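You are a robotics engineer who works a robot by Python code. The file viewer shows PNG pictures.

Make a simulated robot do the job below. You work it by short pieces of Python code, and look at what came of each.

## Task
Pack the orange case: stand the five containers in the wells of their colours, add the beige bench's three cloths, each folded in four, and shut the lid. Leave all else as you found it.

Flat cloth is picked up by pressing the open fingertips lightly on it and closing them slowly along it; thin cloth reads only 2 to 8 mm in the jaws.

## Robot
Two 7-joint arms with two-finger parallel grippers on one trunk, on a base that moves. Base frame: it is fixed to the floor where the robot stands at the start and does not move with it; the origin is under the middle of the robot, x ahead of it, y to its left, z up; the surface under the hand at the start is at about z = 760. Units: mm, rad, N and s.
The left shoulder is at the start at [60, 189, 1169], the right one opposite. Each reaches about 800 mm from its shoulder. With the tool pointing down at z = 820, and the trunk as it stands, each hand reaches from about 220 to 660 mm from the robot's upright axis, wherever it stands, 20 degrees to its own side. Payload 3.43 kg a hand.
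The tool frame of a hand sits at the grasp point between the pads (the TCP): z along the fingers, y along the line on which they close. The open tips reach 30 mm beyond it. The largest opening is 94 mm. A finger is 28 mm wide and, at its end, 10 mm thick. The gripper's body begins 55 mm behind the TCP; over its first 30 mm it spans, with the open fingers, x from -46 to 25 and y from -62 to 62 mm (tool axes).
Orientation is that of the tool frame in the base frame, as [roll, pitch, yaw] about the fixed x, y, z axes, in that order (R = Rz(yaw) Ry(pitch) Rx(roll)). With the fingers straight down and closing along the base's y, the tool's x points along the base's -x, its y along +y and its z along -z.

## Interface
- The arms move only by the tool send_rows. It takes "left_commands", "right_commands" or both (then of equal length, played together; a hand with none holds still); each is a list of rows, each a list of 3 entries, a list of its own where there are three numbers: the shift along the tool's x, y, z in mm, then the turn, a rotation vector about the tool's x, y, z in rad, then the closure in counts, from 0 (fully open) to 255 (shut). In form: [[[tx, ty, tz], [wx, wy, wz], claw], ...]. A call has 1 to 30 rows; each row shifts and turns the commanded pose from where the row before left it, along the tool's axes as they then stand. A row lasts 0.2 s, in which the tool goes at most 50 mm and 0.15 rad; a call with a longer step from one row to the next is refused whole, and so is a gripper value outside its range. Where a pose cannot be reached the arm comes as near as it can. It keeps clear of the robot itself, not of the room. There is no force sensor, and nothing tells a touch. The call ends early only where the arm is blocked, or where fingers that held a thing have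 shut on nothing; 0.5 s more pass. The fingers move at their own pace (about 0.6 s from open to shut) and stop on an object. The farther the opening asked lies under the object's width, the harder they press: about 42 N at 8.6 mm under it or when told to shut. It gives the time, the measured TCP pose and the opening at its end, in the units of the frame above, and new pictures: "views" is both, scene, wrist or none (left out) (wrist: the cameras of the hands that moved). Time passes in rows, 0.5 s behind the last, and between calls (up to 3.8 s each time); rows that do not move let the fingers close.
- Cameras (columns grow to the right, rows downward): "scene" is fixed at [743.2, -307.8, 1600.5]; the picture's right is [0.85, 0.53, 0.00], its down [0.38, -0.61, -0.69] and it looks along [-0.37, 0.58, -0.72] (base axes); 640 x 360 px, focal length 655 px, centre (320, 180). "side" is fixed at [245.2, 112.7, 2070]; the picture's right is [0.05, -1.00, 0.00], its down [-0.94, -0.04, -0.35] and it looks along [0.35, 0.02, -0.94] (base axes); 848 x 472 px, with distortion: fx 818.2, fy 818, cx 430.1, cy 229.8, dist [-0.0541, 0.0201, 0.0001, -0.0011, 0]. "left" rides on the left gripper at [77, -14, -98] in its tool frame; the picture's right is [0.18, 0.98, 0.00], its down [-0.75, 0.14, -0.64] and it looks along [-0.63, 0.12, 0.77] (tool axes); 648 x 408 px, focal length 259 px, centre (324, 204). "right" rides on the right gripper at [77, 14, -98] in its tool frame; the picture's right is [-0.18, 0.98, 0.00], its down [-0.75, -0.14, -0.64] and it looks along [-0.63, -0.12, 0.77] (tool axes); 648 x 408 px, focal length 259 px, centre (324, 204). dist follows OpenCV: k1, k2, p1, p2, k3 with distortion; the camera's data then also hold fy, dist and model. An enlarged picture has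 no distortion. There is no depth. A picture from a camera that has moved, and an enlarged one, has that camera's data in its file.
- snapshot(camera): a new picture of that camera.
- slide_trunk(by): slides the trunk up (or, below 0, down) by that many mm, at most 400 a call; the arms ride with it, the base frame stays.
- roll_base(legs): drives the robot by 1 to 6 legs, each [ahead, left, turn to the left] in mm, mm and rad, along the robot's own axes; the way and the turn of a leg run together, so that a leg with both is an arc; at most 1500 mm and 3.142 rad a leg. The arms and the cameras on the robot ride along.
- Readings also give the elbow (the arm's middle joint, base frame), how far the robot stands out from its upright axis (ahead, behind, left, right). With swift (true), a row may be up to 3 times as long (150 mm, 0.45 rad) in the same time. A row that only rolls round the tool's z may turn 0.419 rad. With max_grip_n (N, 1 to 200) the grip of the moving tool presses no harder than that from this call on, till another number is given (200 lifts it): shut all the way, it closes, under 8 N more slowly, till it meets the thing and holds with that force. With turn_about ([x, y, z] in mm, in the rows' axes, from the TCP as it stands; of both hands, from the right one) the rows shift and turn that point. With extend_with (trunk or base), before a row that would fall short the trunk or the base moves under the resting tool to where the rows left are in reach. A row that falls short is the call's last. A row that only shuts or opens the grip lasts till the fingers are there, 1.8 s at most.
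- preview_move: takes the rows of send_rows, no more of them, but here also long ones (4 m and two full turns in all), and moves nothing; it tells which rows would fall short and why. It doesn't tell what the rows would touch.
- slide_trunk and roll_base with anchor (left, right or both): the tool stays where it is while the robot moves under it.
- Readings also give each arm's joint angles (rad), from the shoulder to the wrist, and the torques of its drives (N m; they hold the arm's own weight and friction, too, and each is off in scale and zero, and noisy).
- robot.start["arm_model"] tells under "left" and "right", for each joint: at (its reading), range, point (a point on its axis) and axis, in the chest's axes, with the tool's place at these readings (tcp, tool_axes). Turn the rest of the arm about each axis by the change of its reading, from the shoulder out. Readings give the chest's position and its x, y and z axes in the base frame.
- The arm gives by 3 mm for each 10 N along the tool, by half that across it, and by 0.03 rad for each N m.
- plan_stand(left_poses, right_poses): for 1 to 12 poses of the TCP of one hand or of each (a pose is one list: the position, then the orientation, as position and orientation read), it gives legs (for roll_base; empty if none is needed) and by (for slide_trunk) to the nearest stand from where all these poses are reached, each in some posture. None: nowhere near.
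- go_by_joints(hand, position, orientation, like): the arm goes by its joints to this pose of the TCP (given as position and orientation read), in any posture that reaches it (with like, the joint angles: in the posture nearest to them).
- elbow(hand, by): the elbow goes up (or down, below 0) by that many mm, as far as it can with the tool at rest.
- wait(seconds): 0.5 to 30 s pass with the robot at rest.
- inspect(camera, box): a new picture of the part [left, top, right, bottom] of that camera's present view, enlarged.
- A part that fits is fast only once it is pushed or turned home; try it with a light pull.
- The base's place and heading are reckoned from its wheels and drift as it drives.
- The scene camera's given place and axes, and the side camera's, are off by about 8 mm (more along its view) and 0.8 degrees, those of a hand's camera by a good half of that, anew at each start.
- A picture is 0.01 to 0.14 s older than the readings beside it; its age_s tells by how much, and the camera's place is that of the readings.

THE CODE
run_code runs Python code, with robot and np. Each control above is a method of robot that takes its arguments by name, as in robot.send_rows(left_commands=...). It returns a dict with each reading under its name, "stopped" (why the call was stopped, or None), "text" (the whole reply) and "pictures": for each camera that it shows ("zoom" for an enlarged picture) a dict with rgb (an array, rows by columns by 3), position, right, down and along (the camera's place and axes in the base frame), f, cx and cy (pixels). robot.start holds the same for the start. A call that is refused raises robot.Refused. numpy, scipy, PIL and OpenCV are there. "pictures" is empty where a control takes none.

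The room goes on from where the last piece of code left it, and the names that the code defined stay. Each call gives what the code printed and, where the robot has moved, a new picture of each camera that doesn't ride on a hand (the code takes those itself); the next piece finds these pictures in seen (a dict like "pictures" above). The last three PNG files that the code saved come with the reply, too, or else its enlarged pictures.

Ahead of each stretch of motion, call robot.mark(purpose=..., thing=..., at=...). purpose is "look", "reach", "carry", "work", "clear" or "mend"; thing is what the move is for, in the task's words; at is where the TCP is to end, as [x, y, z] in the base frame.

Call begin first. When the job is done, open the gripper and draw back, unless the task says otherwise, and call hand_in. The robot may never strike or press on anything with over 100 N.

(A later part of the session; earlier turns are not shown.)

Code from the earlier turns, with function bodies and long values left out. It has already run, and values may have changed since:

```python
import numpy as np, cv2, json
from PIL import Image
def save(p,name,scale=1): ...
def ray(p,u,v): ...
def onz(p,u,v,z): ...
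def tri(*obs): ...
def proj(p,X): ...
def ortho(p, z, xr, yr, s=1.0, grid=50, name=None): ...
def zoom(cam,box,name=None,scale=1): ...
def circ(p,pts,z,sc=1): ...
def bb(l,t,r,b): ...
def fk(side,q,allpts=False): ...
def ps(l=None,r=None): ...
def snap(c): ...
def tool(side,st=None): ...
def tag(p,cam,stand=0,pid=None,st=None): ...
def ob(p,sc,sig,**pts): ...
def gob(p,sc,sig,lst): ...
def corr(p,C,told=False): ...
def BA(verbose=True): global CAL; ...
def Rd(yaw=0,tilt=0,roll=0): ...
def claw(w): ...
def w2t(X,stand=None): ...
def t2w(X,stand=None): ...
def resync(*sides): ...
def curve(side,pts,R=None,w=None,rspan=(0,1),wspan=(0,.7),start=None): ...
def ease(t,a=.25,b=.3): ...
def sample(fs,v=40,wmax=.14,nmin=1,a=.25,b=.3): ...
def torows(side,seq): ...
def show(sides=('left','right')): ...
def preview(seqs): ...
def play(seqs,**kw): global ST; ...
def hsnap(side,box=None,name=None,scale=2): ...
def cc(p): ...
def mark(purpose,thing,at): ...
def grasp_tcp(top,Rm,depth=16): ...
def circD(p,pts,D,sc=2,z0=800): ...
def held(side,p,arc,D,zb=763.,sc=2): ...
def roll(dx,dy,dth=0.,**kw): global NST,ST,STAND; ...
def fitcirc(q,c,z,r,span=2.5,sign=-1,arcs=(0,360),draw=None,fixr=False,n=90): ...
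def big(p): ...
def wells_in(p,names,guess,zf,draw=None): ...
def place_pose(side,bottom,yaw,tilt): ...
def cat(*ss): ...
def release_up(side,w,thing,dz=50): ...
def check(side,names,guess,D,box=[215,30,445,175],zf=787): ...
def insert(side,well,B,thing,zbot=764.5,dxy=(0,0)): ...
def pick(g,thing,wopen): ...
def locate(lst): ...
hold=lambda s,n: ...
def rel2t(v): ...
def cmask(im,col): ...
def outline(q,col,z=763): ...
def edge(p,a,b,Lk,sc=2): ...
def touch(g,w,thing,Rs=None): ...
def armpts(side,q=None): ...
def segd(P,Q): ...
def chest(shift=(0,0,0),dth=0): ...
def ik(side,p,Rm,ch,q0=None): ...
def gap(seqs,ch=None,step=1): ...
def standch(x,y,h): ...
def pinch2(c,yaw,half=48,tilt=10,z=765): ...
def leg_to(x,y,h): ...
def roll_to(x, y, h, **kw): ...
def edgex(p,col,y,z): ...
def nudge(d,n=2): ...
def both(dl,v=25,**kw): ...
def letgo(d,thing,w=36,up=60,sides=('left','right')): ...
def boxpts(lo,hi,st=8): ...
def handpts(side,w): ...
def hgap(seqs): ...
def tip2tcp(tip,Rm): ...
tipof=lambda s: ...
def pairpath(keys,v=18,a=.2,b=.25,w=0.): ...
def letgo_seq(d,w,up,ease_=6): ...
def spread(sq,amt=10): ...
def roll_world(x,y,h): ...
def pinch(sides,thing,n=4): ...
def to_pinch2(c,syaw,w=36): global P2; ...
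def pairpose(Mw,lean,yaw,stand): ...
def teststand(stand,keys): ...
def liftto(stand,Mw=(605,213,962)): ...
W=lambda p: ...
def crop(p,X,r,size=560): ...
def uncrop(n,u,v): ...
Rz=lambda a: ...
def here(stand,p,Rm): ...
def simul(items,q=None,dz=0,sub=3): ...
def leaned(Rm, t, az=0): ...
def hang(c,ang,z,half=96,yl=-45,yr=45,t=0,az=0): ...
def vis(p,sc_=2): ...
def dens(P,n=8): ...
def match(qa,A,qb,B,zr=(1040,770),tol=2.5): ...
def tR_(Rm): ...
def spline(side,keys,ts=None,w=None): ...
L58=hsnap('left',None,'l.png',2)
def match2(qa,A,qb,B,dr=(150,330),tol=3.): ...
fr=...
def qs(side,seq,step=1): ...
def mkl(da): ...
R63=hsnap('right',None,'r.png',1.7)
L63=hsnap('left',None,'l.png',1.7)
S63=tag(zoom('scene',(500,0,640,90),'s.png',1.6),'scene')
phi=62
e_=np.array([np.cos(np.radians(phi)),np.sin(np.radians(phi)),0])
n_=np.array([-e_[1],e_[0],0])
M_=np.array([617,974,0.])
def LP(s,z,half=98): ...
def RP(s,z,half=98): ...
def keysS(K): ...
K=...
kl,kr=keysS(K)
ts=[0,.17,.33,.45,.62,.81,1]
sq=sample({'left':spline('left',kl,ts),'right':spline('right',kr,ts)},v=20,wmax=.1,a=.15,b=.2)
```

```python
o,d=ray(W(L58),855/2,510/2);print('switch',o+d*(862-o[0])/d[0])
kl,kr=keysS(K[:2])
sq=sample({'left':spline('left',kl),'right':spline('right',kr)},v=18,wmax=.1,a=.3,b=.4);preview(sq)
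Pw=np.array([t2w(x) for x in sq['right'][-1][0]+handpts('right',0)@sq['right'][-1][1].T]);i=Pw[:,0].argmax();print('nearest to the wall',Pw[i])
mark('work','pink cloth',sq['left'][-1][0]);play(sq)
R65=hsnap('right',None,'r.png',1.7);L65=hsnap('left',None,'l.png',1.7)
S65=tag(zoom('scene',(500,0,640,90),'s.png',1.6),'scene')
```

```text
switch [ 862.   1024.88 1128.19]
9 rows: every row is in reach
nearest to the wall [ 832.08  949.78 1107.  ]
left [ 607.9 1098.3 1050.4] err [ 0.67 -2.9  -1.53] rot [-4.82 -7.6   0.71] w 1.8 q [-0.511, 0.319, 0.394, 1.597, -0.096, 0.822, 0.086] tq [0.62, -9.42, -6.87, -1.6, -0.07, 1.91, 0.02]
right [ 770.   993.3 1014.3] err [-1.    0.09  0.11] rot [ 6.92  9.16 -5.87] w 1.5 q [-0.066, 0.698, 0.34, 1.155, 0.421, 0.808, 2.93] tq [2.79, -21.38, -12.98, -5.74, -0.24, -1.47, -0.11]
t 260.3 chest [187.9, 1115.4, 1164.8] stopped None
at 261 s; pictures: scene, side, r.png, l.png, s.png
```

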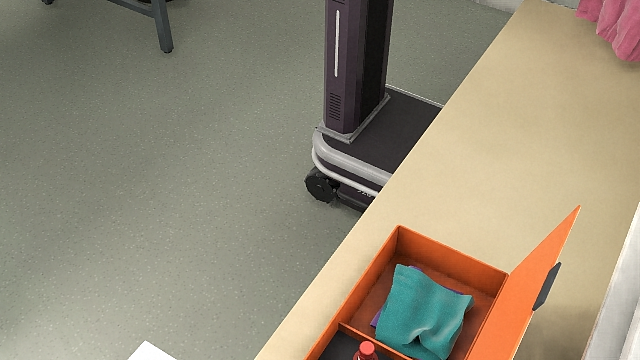

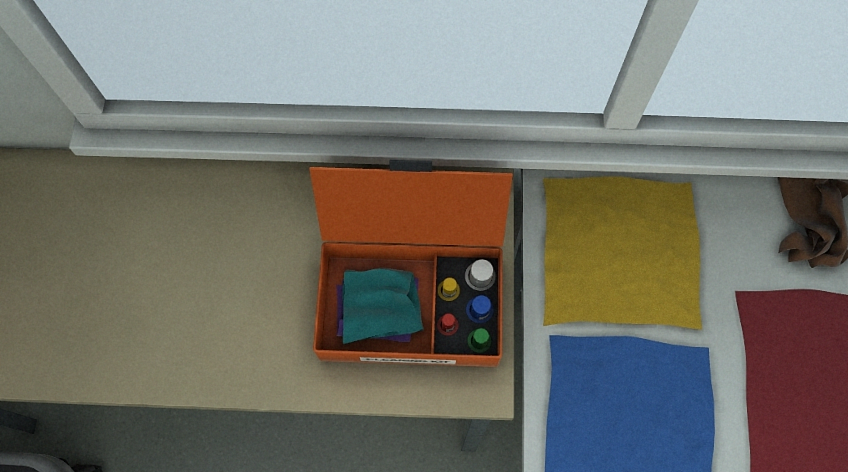

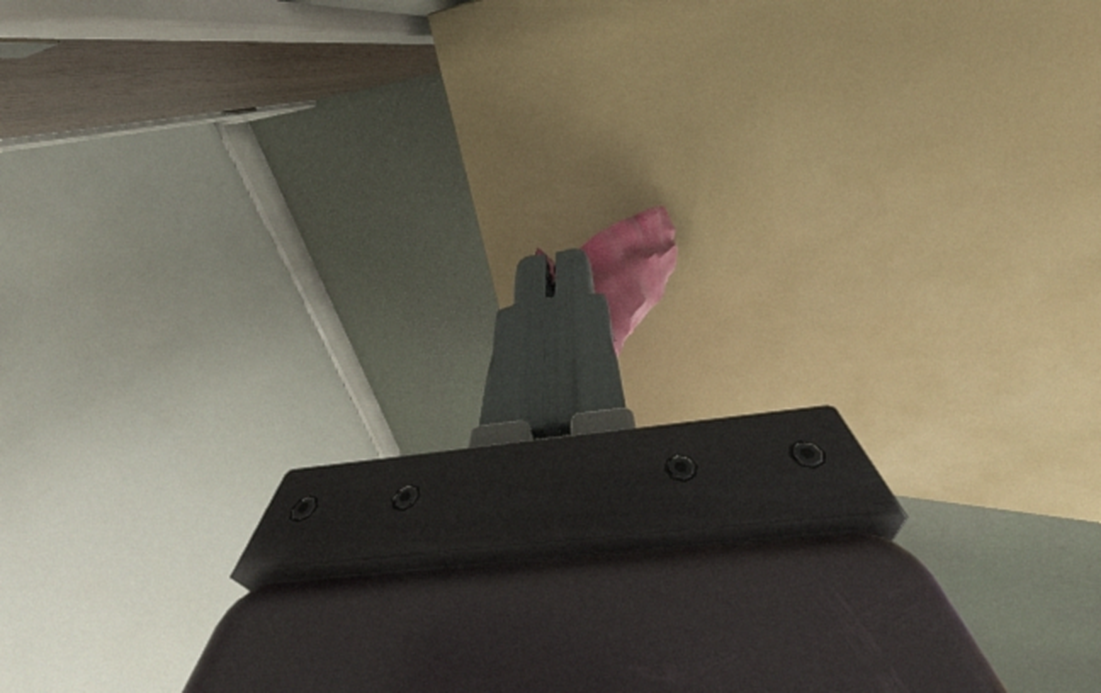

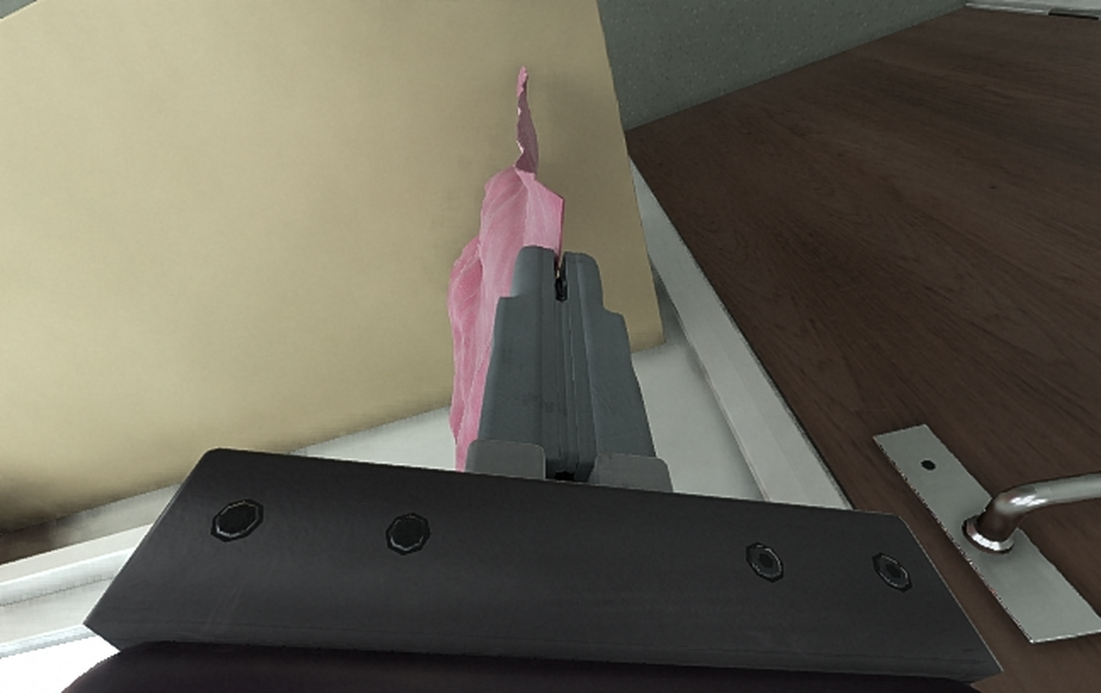

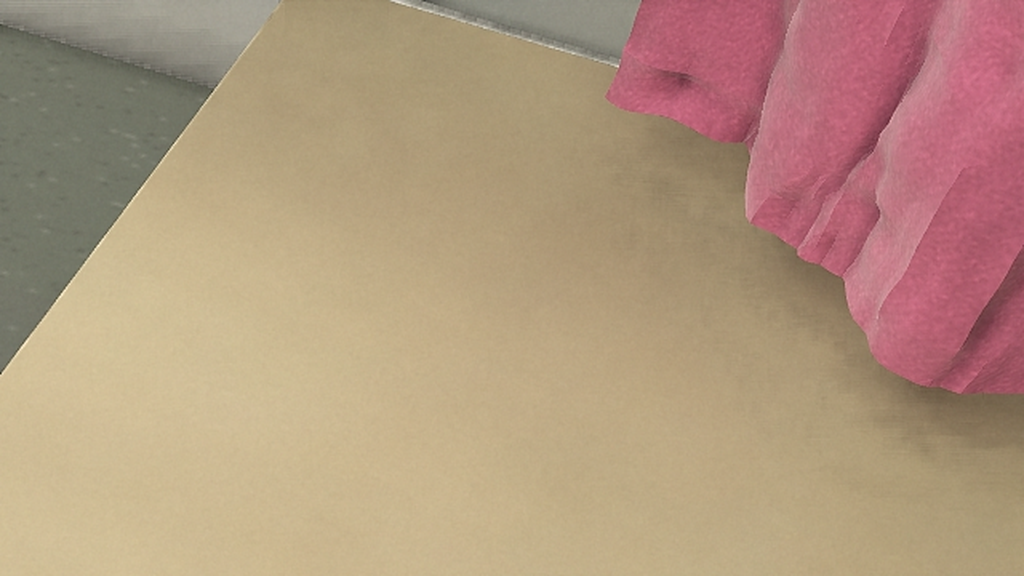

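```python
def keysS(K,half=94):
    return ([(LP(s,z,half),leaned(Rd(phi-90),tl,phi)) for s,z,tl,yr,lr,az in K],[(RP(s,z-36,half),leaned(Rd(yr),lr,az)) for s,z,tl,yr,lr,az in K])
K1=[(80,1000,2,-181,19,66),(35,962,-2,-186,16,75),(-25,910,-4,-192,13,85),(-85,862,-4,-197,12,95)]
kl,kr=keysS(K1);ts=[0,.13,.38,.69,1]
sq=sample({'left':spline('left',kl,ts),'right':spline('right',kr,ts)},v=15,wmax=.1,a=.2,b=.25);preview(sq)
mark('work','pink cloth',sq['left'][-1][0]);play(sq)
R66=hsnap('right',None,'r.png',1.7);L66=hsnap('left',None,'l.png',1.7)
S66=tag(zoom('scene',(490,0,640,100),'s.png',1.7),'scene')
```

```text
21 rows: every row is in reach
left [517.1 943.5 889.8] err [-1.42 -2.38 -2.13] rot [ 5.5  -0.98 -1.29] w 1.8 q [-0.862, 0.719, 0.494, 1.379, 0.12, 0.529, 0.265] tq [0.48, -12.55, -8.31, -2.35, 0.09, 0.0, -0.05]
right [679.1 839.7 854.2] err [ 0.32 -1.29 -1.14] rot [ 3.38 -5.41  1.33] w 1.5 q [0.229, 0.88, 0.476, 1.218, 0.335, 0.653, 2.934] tq [0.03, -21.8, -10.16, -2.8, 0.11, 0.0, 0.02]
t 265.5 chest [187.7, 1114.1, 1164.8] stopped None
at 266 s; pictures: scene, side, r.png, l.png, s.png
```

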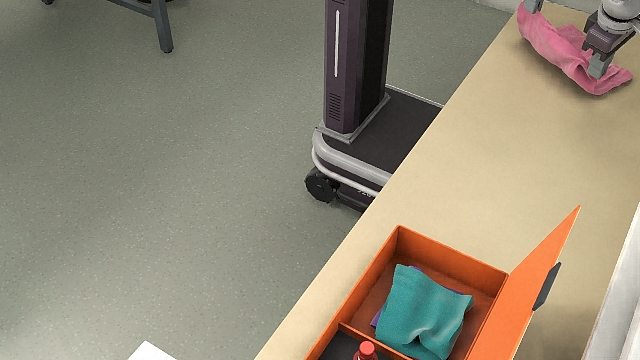

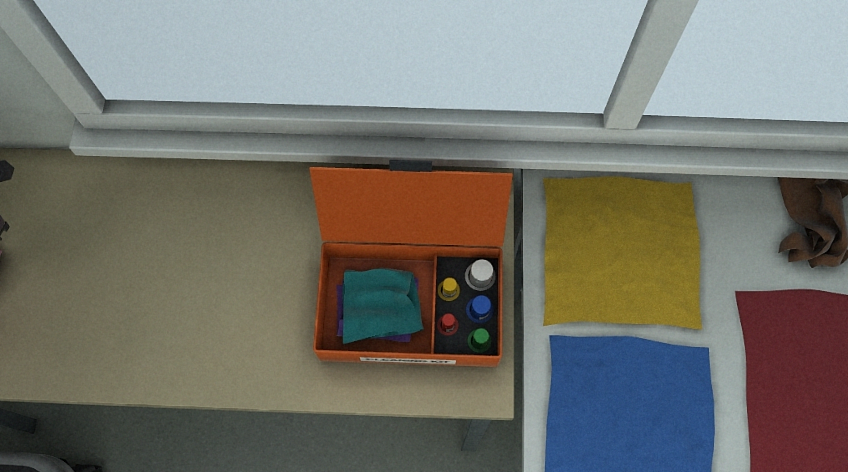

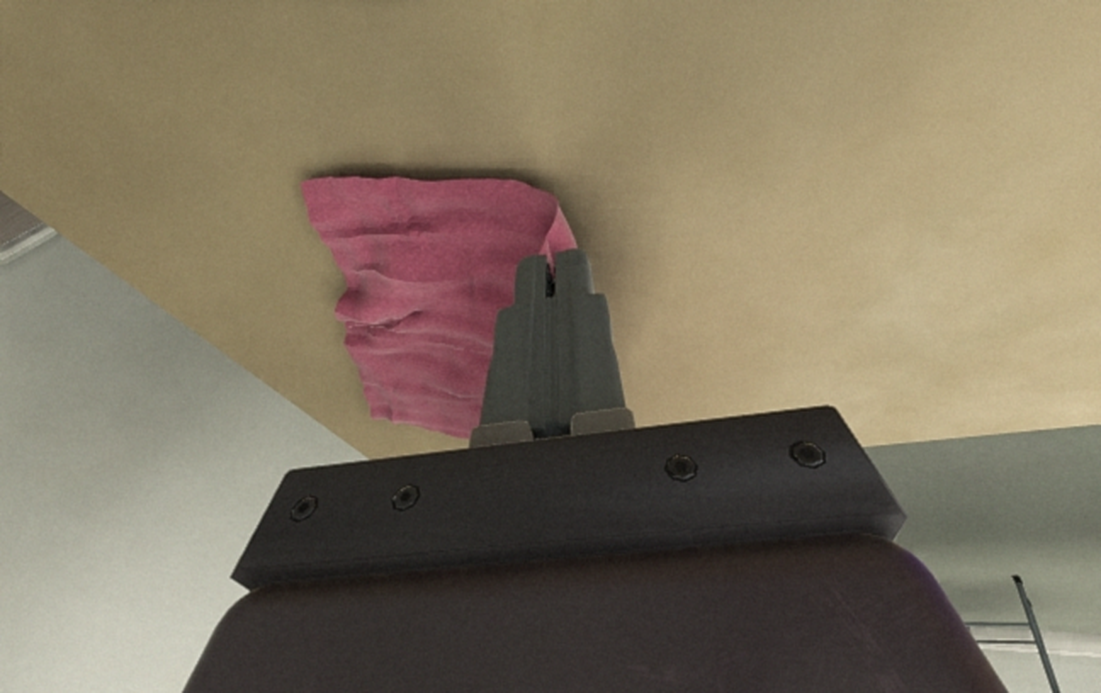

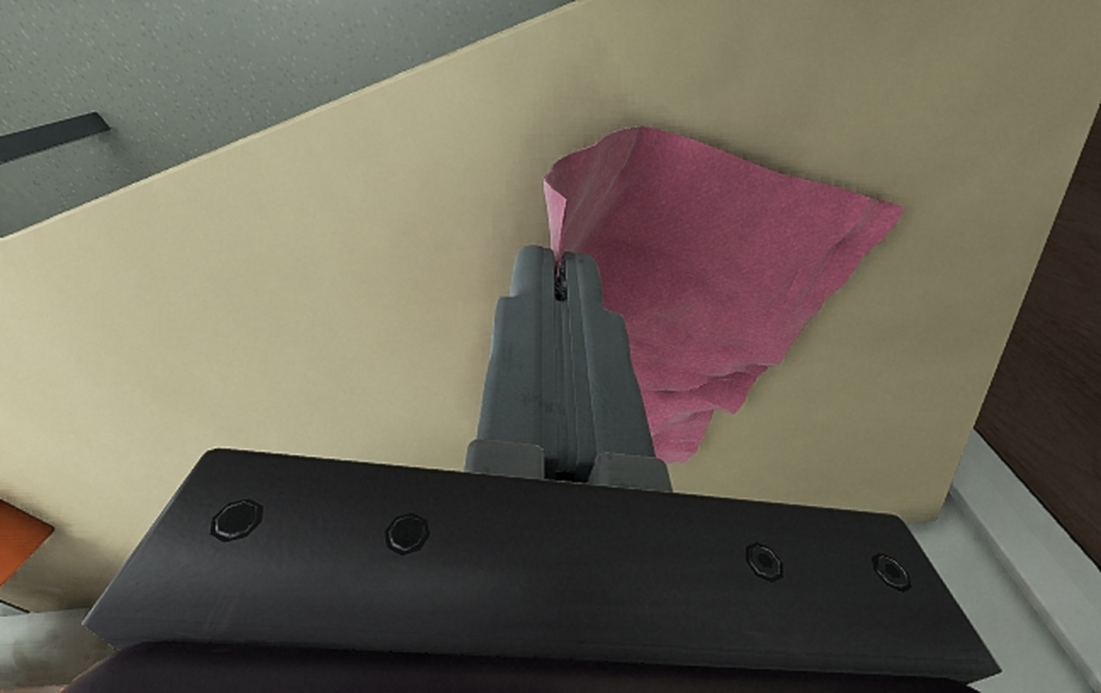

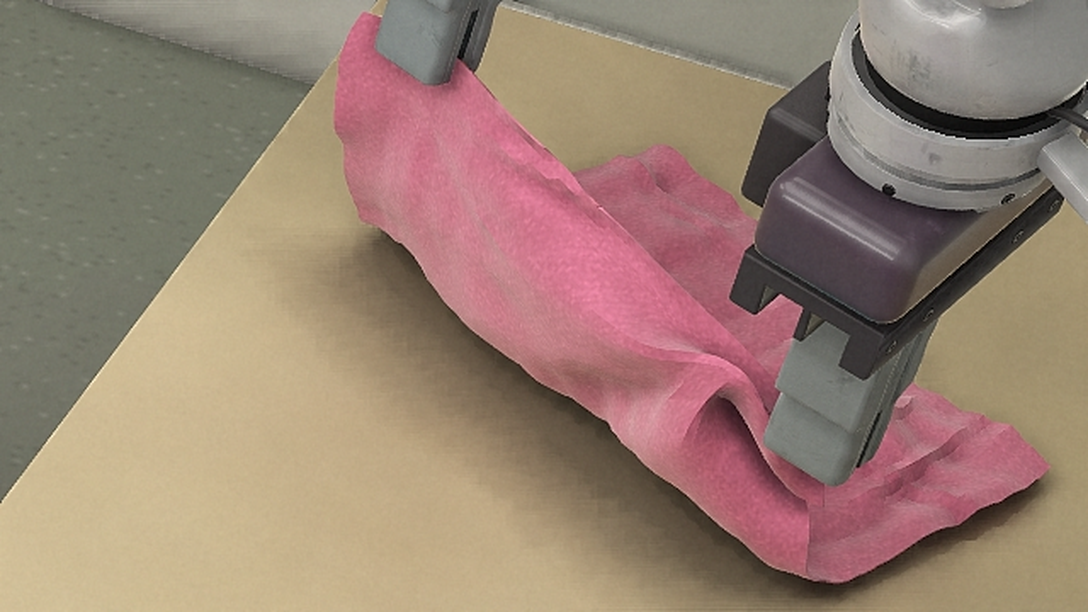

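```python
k3w,e=tri((W(L66),903/1.7,208/1.7),(W(R66),372/1.7,417/1.7));print('k3',k3w,e,onz(W(L66),903/1.7,208/1.7,762))
k4w,e=tri((W(S66),1048/1.7,466/1.7),(W(R66),302/1.7,182/1.7));print('k4',k4w,e,onz(W(R66),302/1.7,182/1.7,765))
sn=lambda X:np.round([(X-M_)@e_,(X-M_)@n_,X[2]],1)
print('s,n: k3',sn(k3w),'k4',sn(k4w),'len',np.linalg.norm(k3w-k4w))
print('left side',[sn(onz(W(L66),u/1.7,v/1.7,763)) for u,v in[(903,208),(820,181),(740,160)]])
print('right side',[sn(onz(W(R66),u/1.7,v/1.7,765)) for u,v in[(302,182),(400,177),(500,180)]])
print('hem',[sn(onz(W(R66),u/1.7,v/1.7,765)) for u,v in[(302,182),(320,235),(345,285),(336,310),(345,340),(365,380),(372,417)]])
print('tips',sn(t2w(tool('left')[0]+30*tool('left')[1][:,2])),sn(t2w(tool('right')[0]+30*tool('right')[1][:,2])))
print('k2',tri((W(L66),566/1.7,198/1.7),(W(S66),362/1.7,13/1.7)))
a=ortho(W(L66),764,(440,800),(800,1170),2);b=ortho(W(R66),764,(440,800),(800,1170),2);Image.fromarray(np.hstack([a,b])).save('o.png')
u,v=proj(W(S66),t2w(tipof('right')))[0];S67=tag(zoom('scene',(565,45,625,100),'s.png',1.6),'scene')
```

```text
k3 [ 552.35 1098.18  762.16] [2.2, 2.2] [ 550.63 1096.04  762.  ]
k4 [724.   978.4  760.96] [0.1, 0.1] [724.44 974.19 765.  ]
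s,n: k3 [ 79.3 115.4 762.2] k4 [ 54.1 -92.4 761. ] len 209.32027919273983
left side [array([ 75.8, 116.1, 763. ]), array([ 30.7, 120.1, 763. ]), array([ -9.6, 121.7, 763. ])]
right side [array([ 50.6, -94.8, 765. ]), array([  -2.2, -101.9,  765. ]), array([ -50.1, -104.7,  765. ])]
hem [array([ 50.6, -94.8, 765. ]), array([ 53.4, -64.8, 765. ]), array([ 51.2, -31.1, 765. ]), array([ 65.5,  -9. , 765. ]), array([ 69.6,  18.8, 765. ]), array([ 69. ,  61.5, 765. ]), array([ 79.5, 112.7, 765. ])]
tips [-87.6  94.1 859.9] [-85.8 -95.  824.9]
k2 (array([463.82, 953.91, 863.01]), [0.5, 0.5])
at 266 s; pictures: o.png, s.png
```

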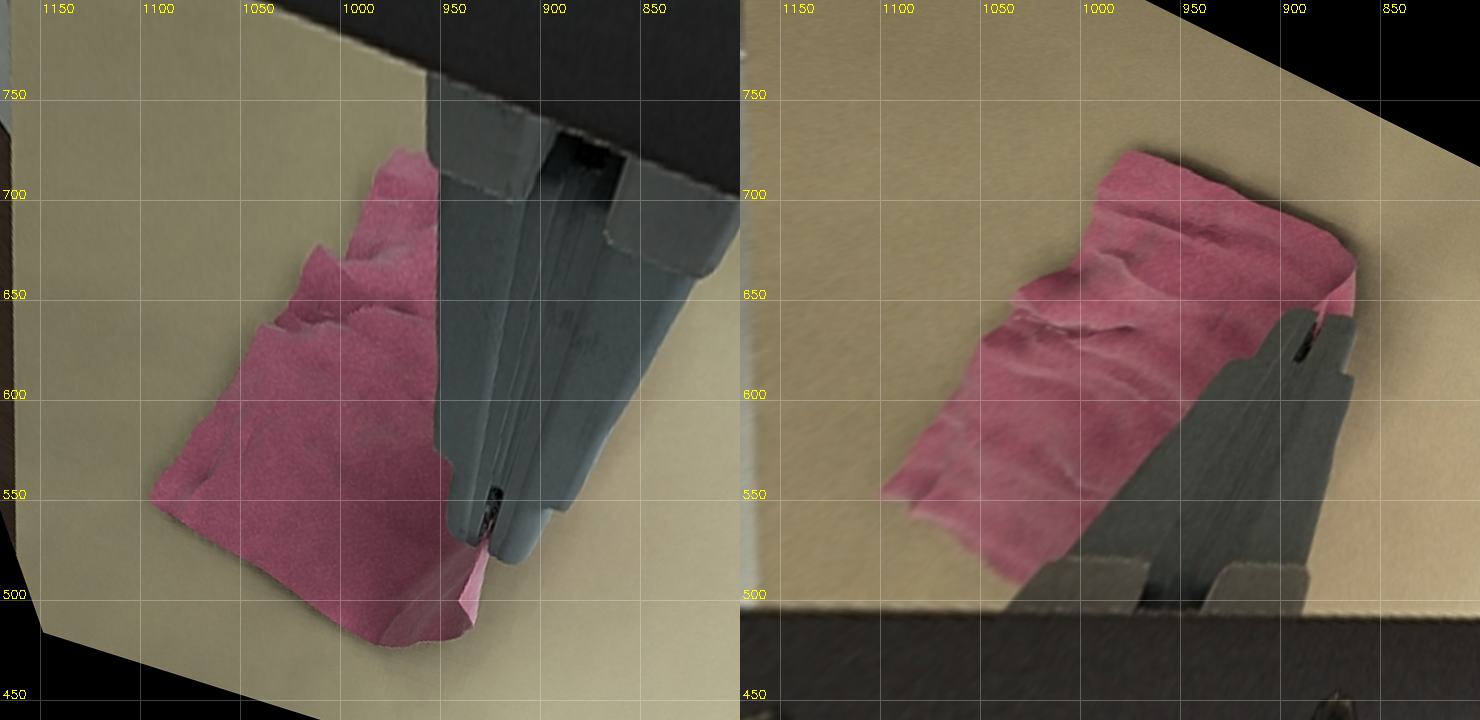

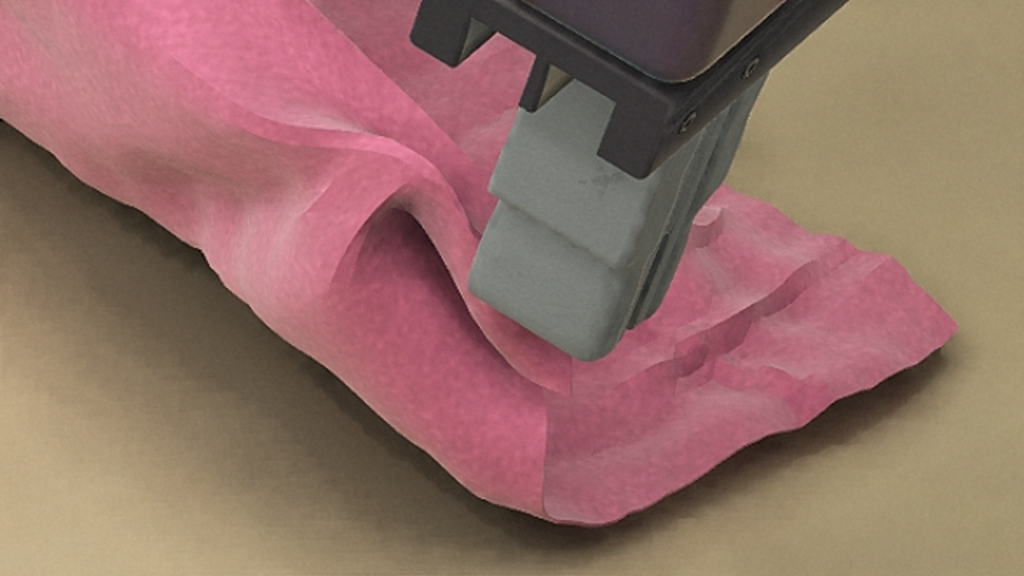

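```python
SP=lambda s,n,z:M_+e_*s+n_*n+(0,0,z)
kl=[(SP(-42,94,867),leaned(Rd(-29),-4,phi)),(SP(8,95,851),leaned(Rd(-31),-2,phi)),(SP(47,95,815),Rd(-33)),(SP(63,95,776),Rd(-35))]
kr=[(SP(-60,-93,835),leaned(Rd(-196),13,92)),(SP(-24,-91,825),leaned(Rd(-195),14,90)),(SP(3,-89,799),leaned(Rd(-194),15,88)),(SP(12,-88,774),leaned(Rd(-194),15,88))]
sq=sample({'left':spline('left',kl),'right':spline('right',kr)},v=14,wmax=.1,a=.2,b=.35)
gap(sq,step=2);hgap(sq);preview(sq);print([int(np.linalg.norm(l[0]+30*l[1][:,2]-r[0]-30*r[1][:,2])) for l,r in zip(sq['left'],sq['right'])])
print(qs('left',sq['left'],3)[:,4:].round(2).tolist())
```

```text
arm gap 164 171 182 190 197 202 206 210 212 214 214 q [-0.55, 0.86, 0.59, 1.35, 0.0, 0.35, -0.07] [0.05, 1.12, 0.42, 1.01, 0.44, 0.65, 2.98]
hand gap 107 107 107 107 107 108 108 109 109 109 109 109 109 110 110 110 110 110 111 111 111
case gap 459 461 464 468 472 477 484 490 497 502 507 512 516 519 521 523 524 525 526 526 526
21 rows: every row is in reach
[191, 191, 190, 190, 190, 190, 190, 190, 190, 190, 190, 190, 189, 189, 189, 189, 189, 189, 189, 189, 189]
[[0.13, 0.53, 0.24], [0.14, 0.51, 0.17], [0.13, 0.49, 0.09], [0.07, 0.46, 0.04], [0.01, 0.41, 0.01], [-0.01, 0.37, -0.03], [-0.0, 0.35, -0.06]]
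at 266 s; pictures: scene, side
```

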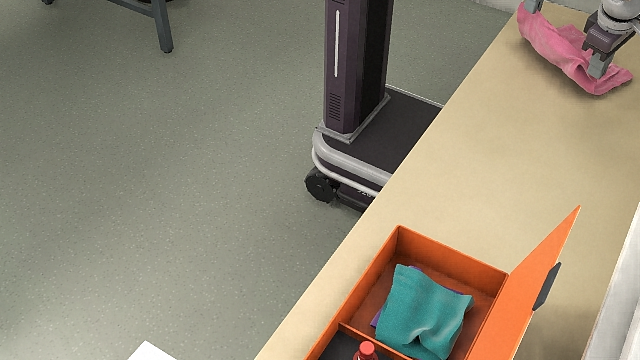

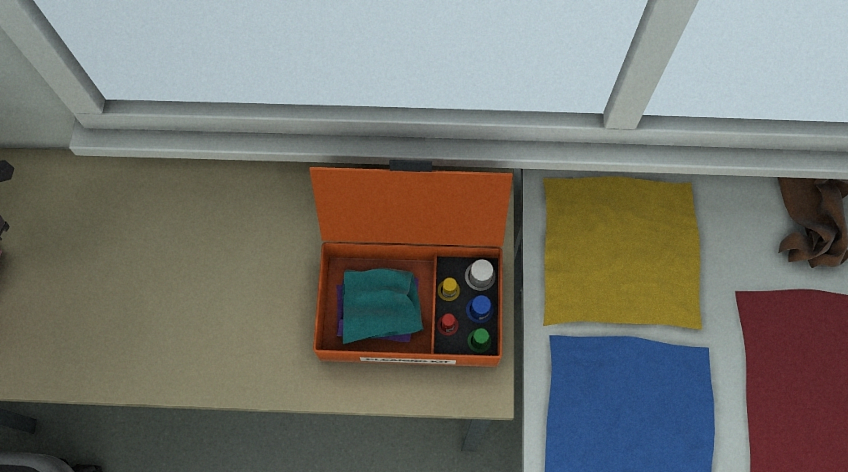

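```python
mark('work','pink cloth',sq['left'][-1][0]);play(sq)
R68=hsnap('right',None,'r.png',1.7);L68=hsnap('left',None,'l.png',1.7)
S68=tag(zoom('scene',(515,0,640,90),'s.png',1.7),'scene')
```

```text
left [ 592.4 1069.1  804.6] err [-0.44 -2.35 -1.4 ] rot [ 1.25 -0.98 -0.11] w 1.8 q [-0.557, 0.862, 0.586, 1.344, -0.007, 0.346, -0.051] tq [0.36, -12.23, -7.41, -1.44, -0.06, 0.29, 0.0]
right [724.  924.6 802.1] err [ 1.28 -1.11 -0.88] rot [ 4.7   0.85 -2.21] w 1.5 q [0.059, 1.119, 0.412, 1.014, 0.449, 0.649, 2.964] tq [0.16, -23.12, -10.71, -3.33, 0.17, -0.07, 0.0]
t 270.1 chest [188.3, 1114.8, 1164.9] stopped None
at 270 s; pictures: scene, side, r.png, l.png, s.png
```

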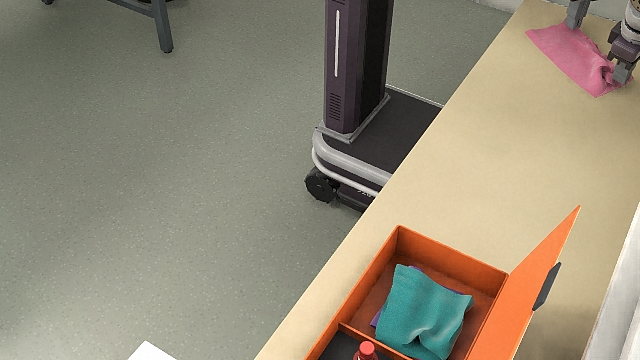

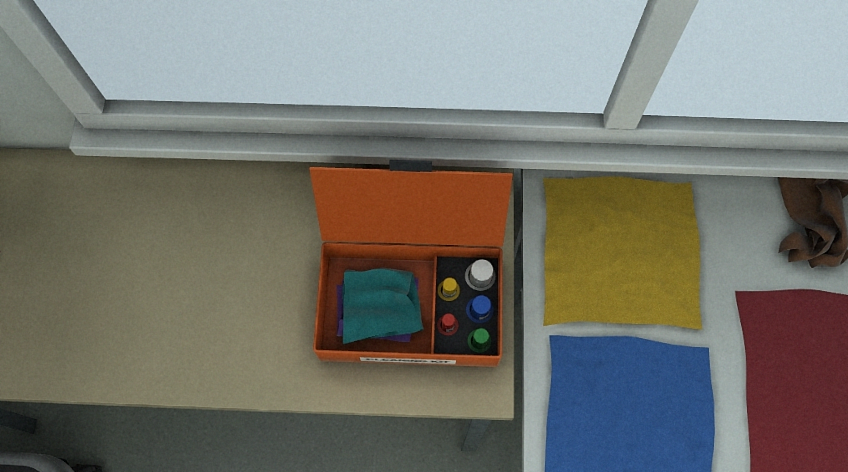

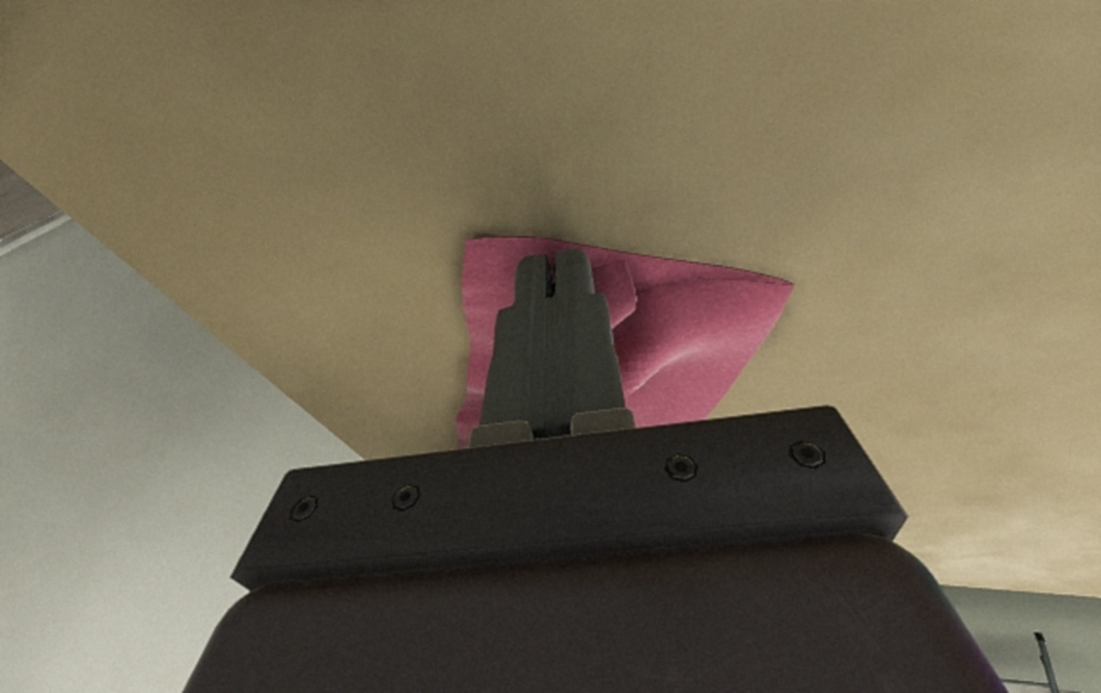

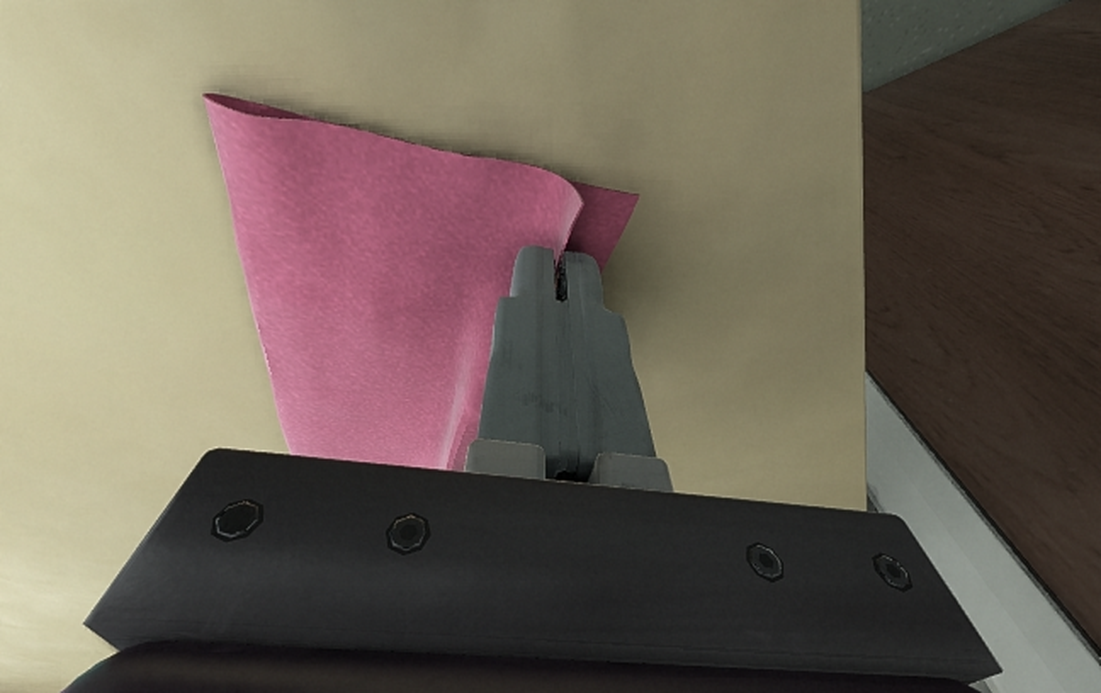

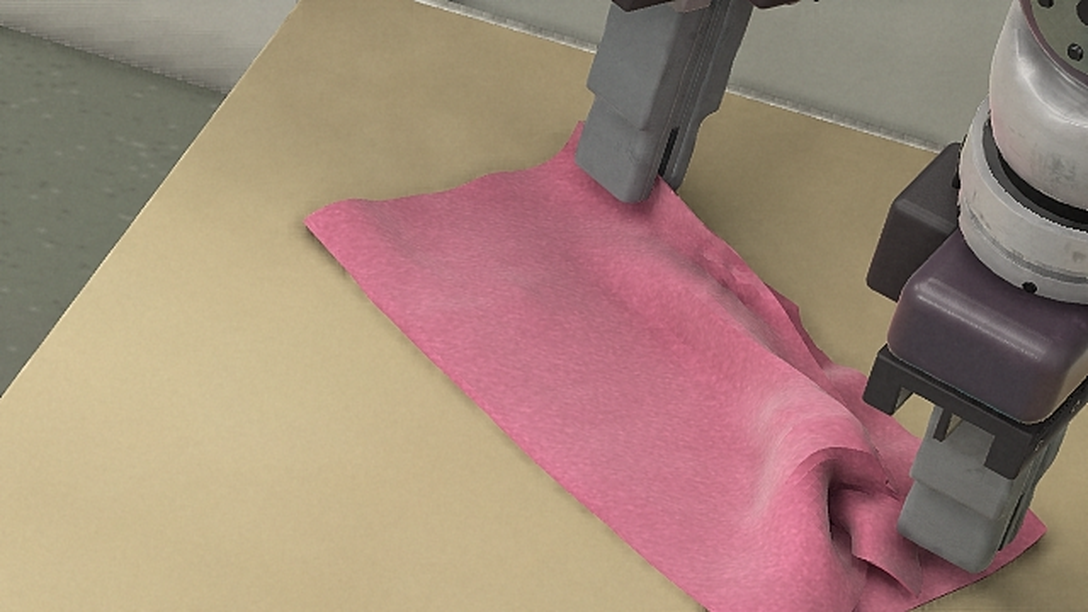

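```python
R69=hsnap('right',(260,120,480,260),'r.png',2)
S69=tag(zoom('scene',(590,48,640,100),'s.png',1.9),'scene')
L69=hsnap('left',(220,170,380,280),'l.png',1.5)
```

```text
at 270 s; pictures: r.png, s.png, l.png
```

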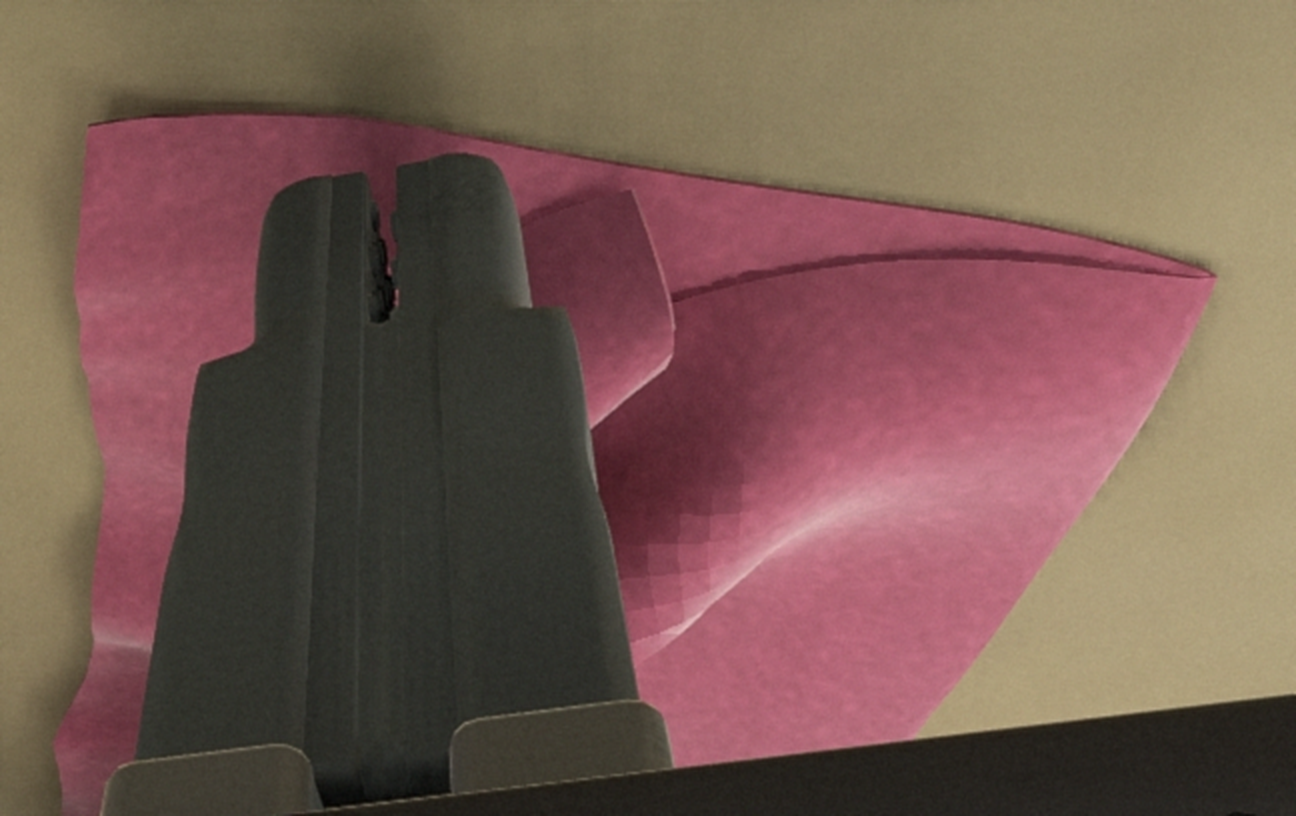

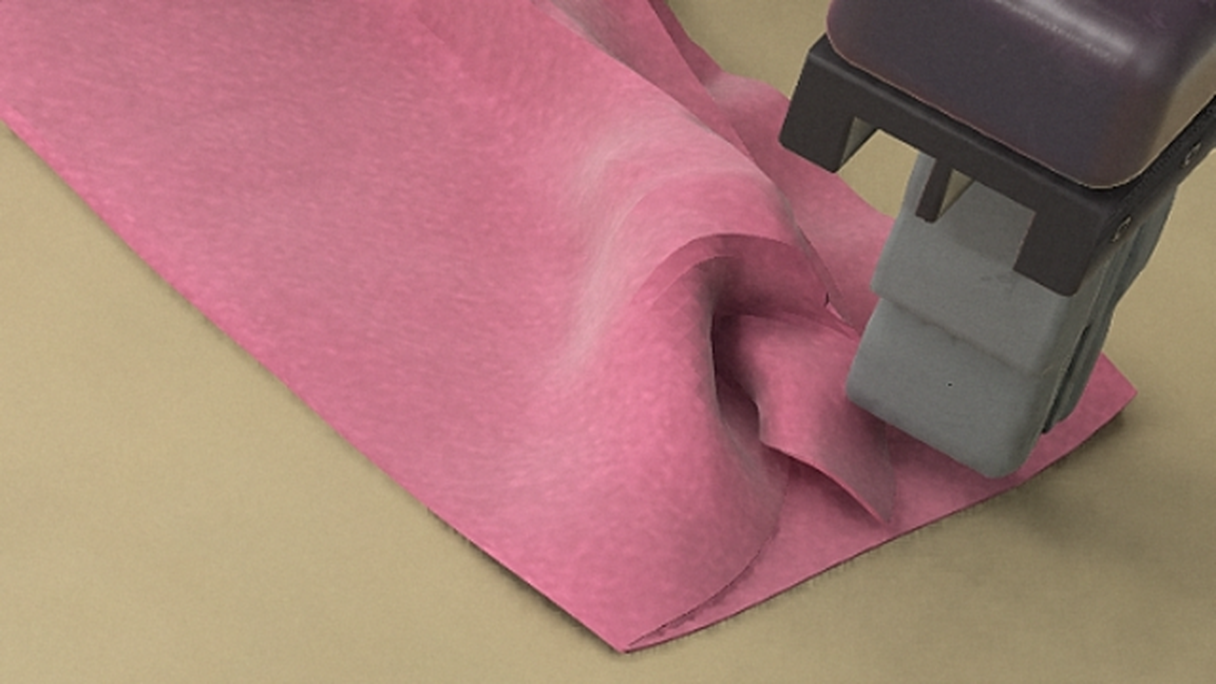

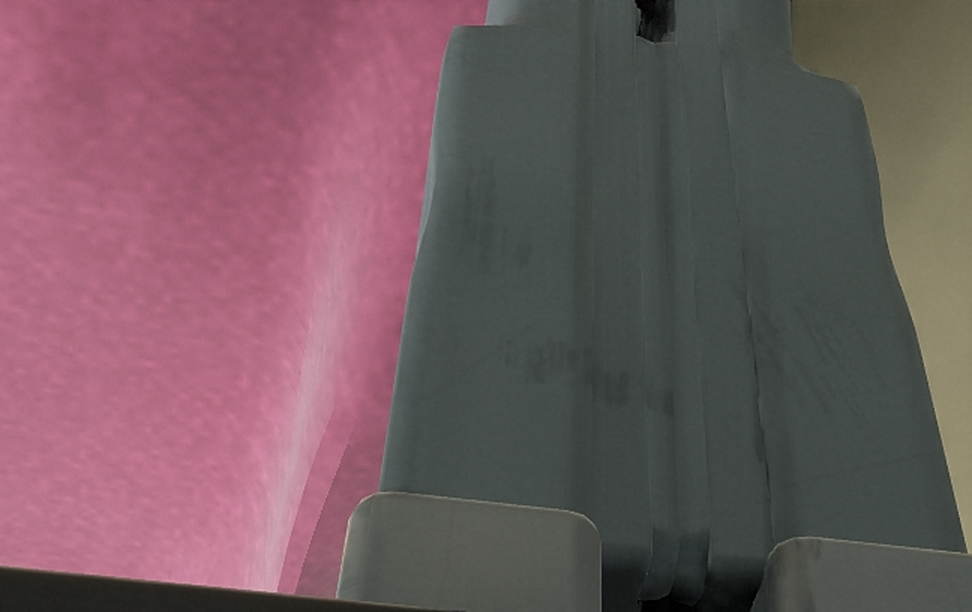

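```python
X,e=tri((W(R69),632/2,190/2),(W(S69),885/1.9,525/1.9));print('tip',sn(X),e)
X,e=tri((W(R69),89/2,125/2),(W(S69),1137/1.9,393/1.9));print('k4',sn(X),e)
X,e=tri((W(R69),1215/2,275/2),(W(S69),625/1.9,652/1.9));print('crease end',sn(X),e)
X,e=tri((W(R69),672/2,345/2),(W(S69),763/1.9,443/1.9));print('bend',sn(X),e)
print('k3',sn(onz(W(L68),639/1.7,194/1.7,762)),'crease left',sn(onz(W(L68),204/1.7,95/1.7,765)))
kr=[(SP(14,-88,790),leaned(Rd(-194),15,88)),(SP(24,-90,806),leaned(Rd(-194),16,88))]
sq=sample({'right':spline('right',kr)},v=9);preview(sq)
print(np.linalg.norm(tipof('left')-w2t(kr[-1][0])))
```

```text
tip [  -9.7 -100.1  760.7] [0.6, 0.6]
k4 [ 49.  -97.2 762.5] [0.8, 0.8]
crease end [ -66.5 -101.3  758.9] [0.5, 0.5]
bend [-17.2 -81.5 764.6] [1.5, 1.5]
k3 [ 85.4 121.9 762. ] crease left [-31.1 141.9 765. ]
6 rows: every row is in reach
191.43144987174907
at 270 s; pictures: scene, side
```

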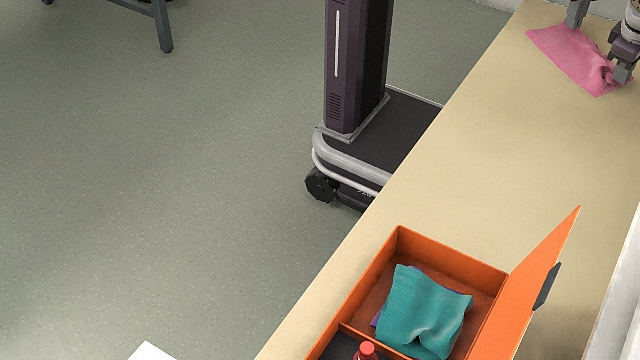

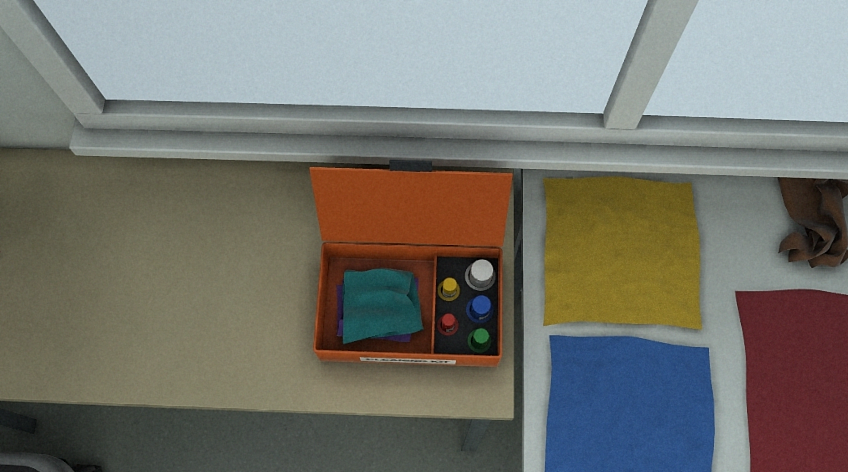

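```python
mark('work','pink cloth',sq['right'][-1][0]);play(sq)
R70=hsnap('right',(250,90,470,230),'r.png',2)
S70=tag(zoom('scene',(585,35,640,100),'s.png',1.9),'scene')
```

```text
right [730.8 933.7 834.2] err [ 0.22 -0.76 -0.64] rot [ 0.04 -0.37 -0.94] w 1.5 q [0.045, 1.051, 0.4, 1.051, 0.445, 0.691, 2.991] tq [1.03, -24.26, -11.31, -3.69, 0.2, -0.34, -0.06]
t 271.7 chest [188.4, 1114.9, 1164.9] stopped None
at 272 s; pictures: scene, side, r.png, s.png
```

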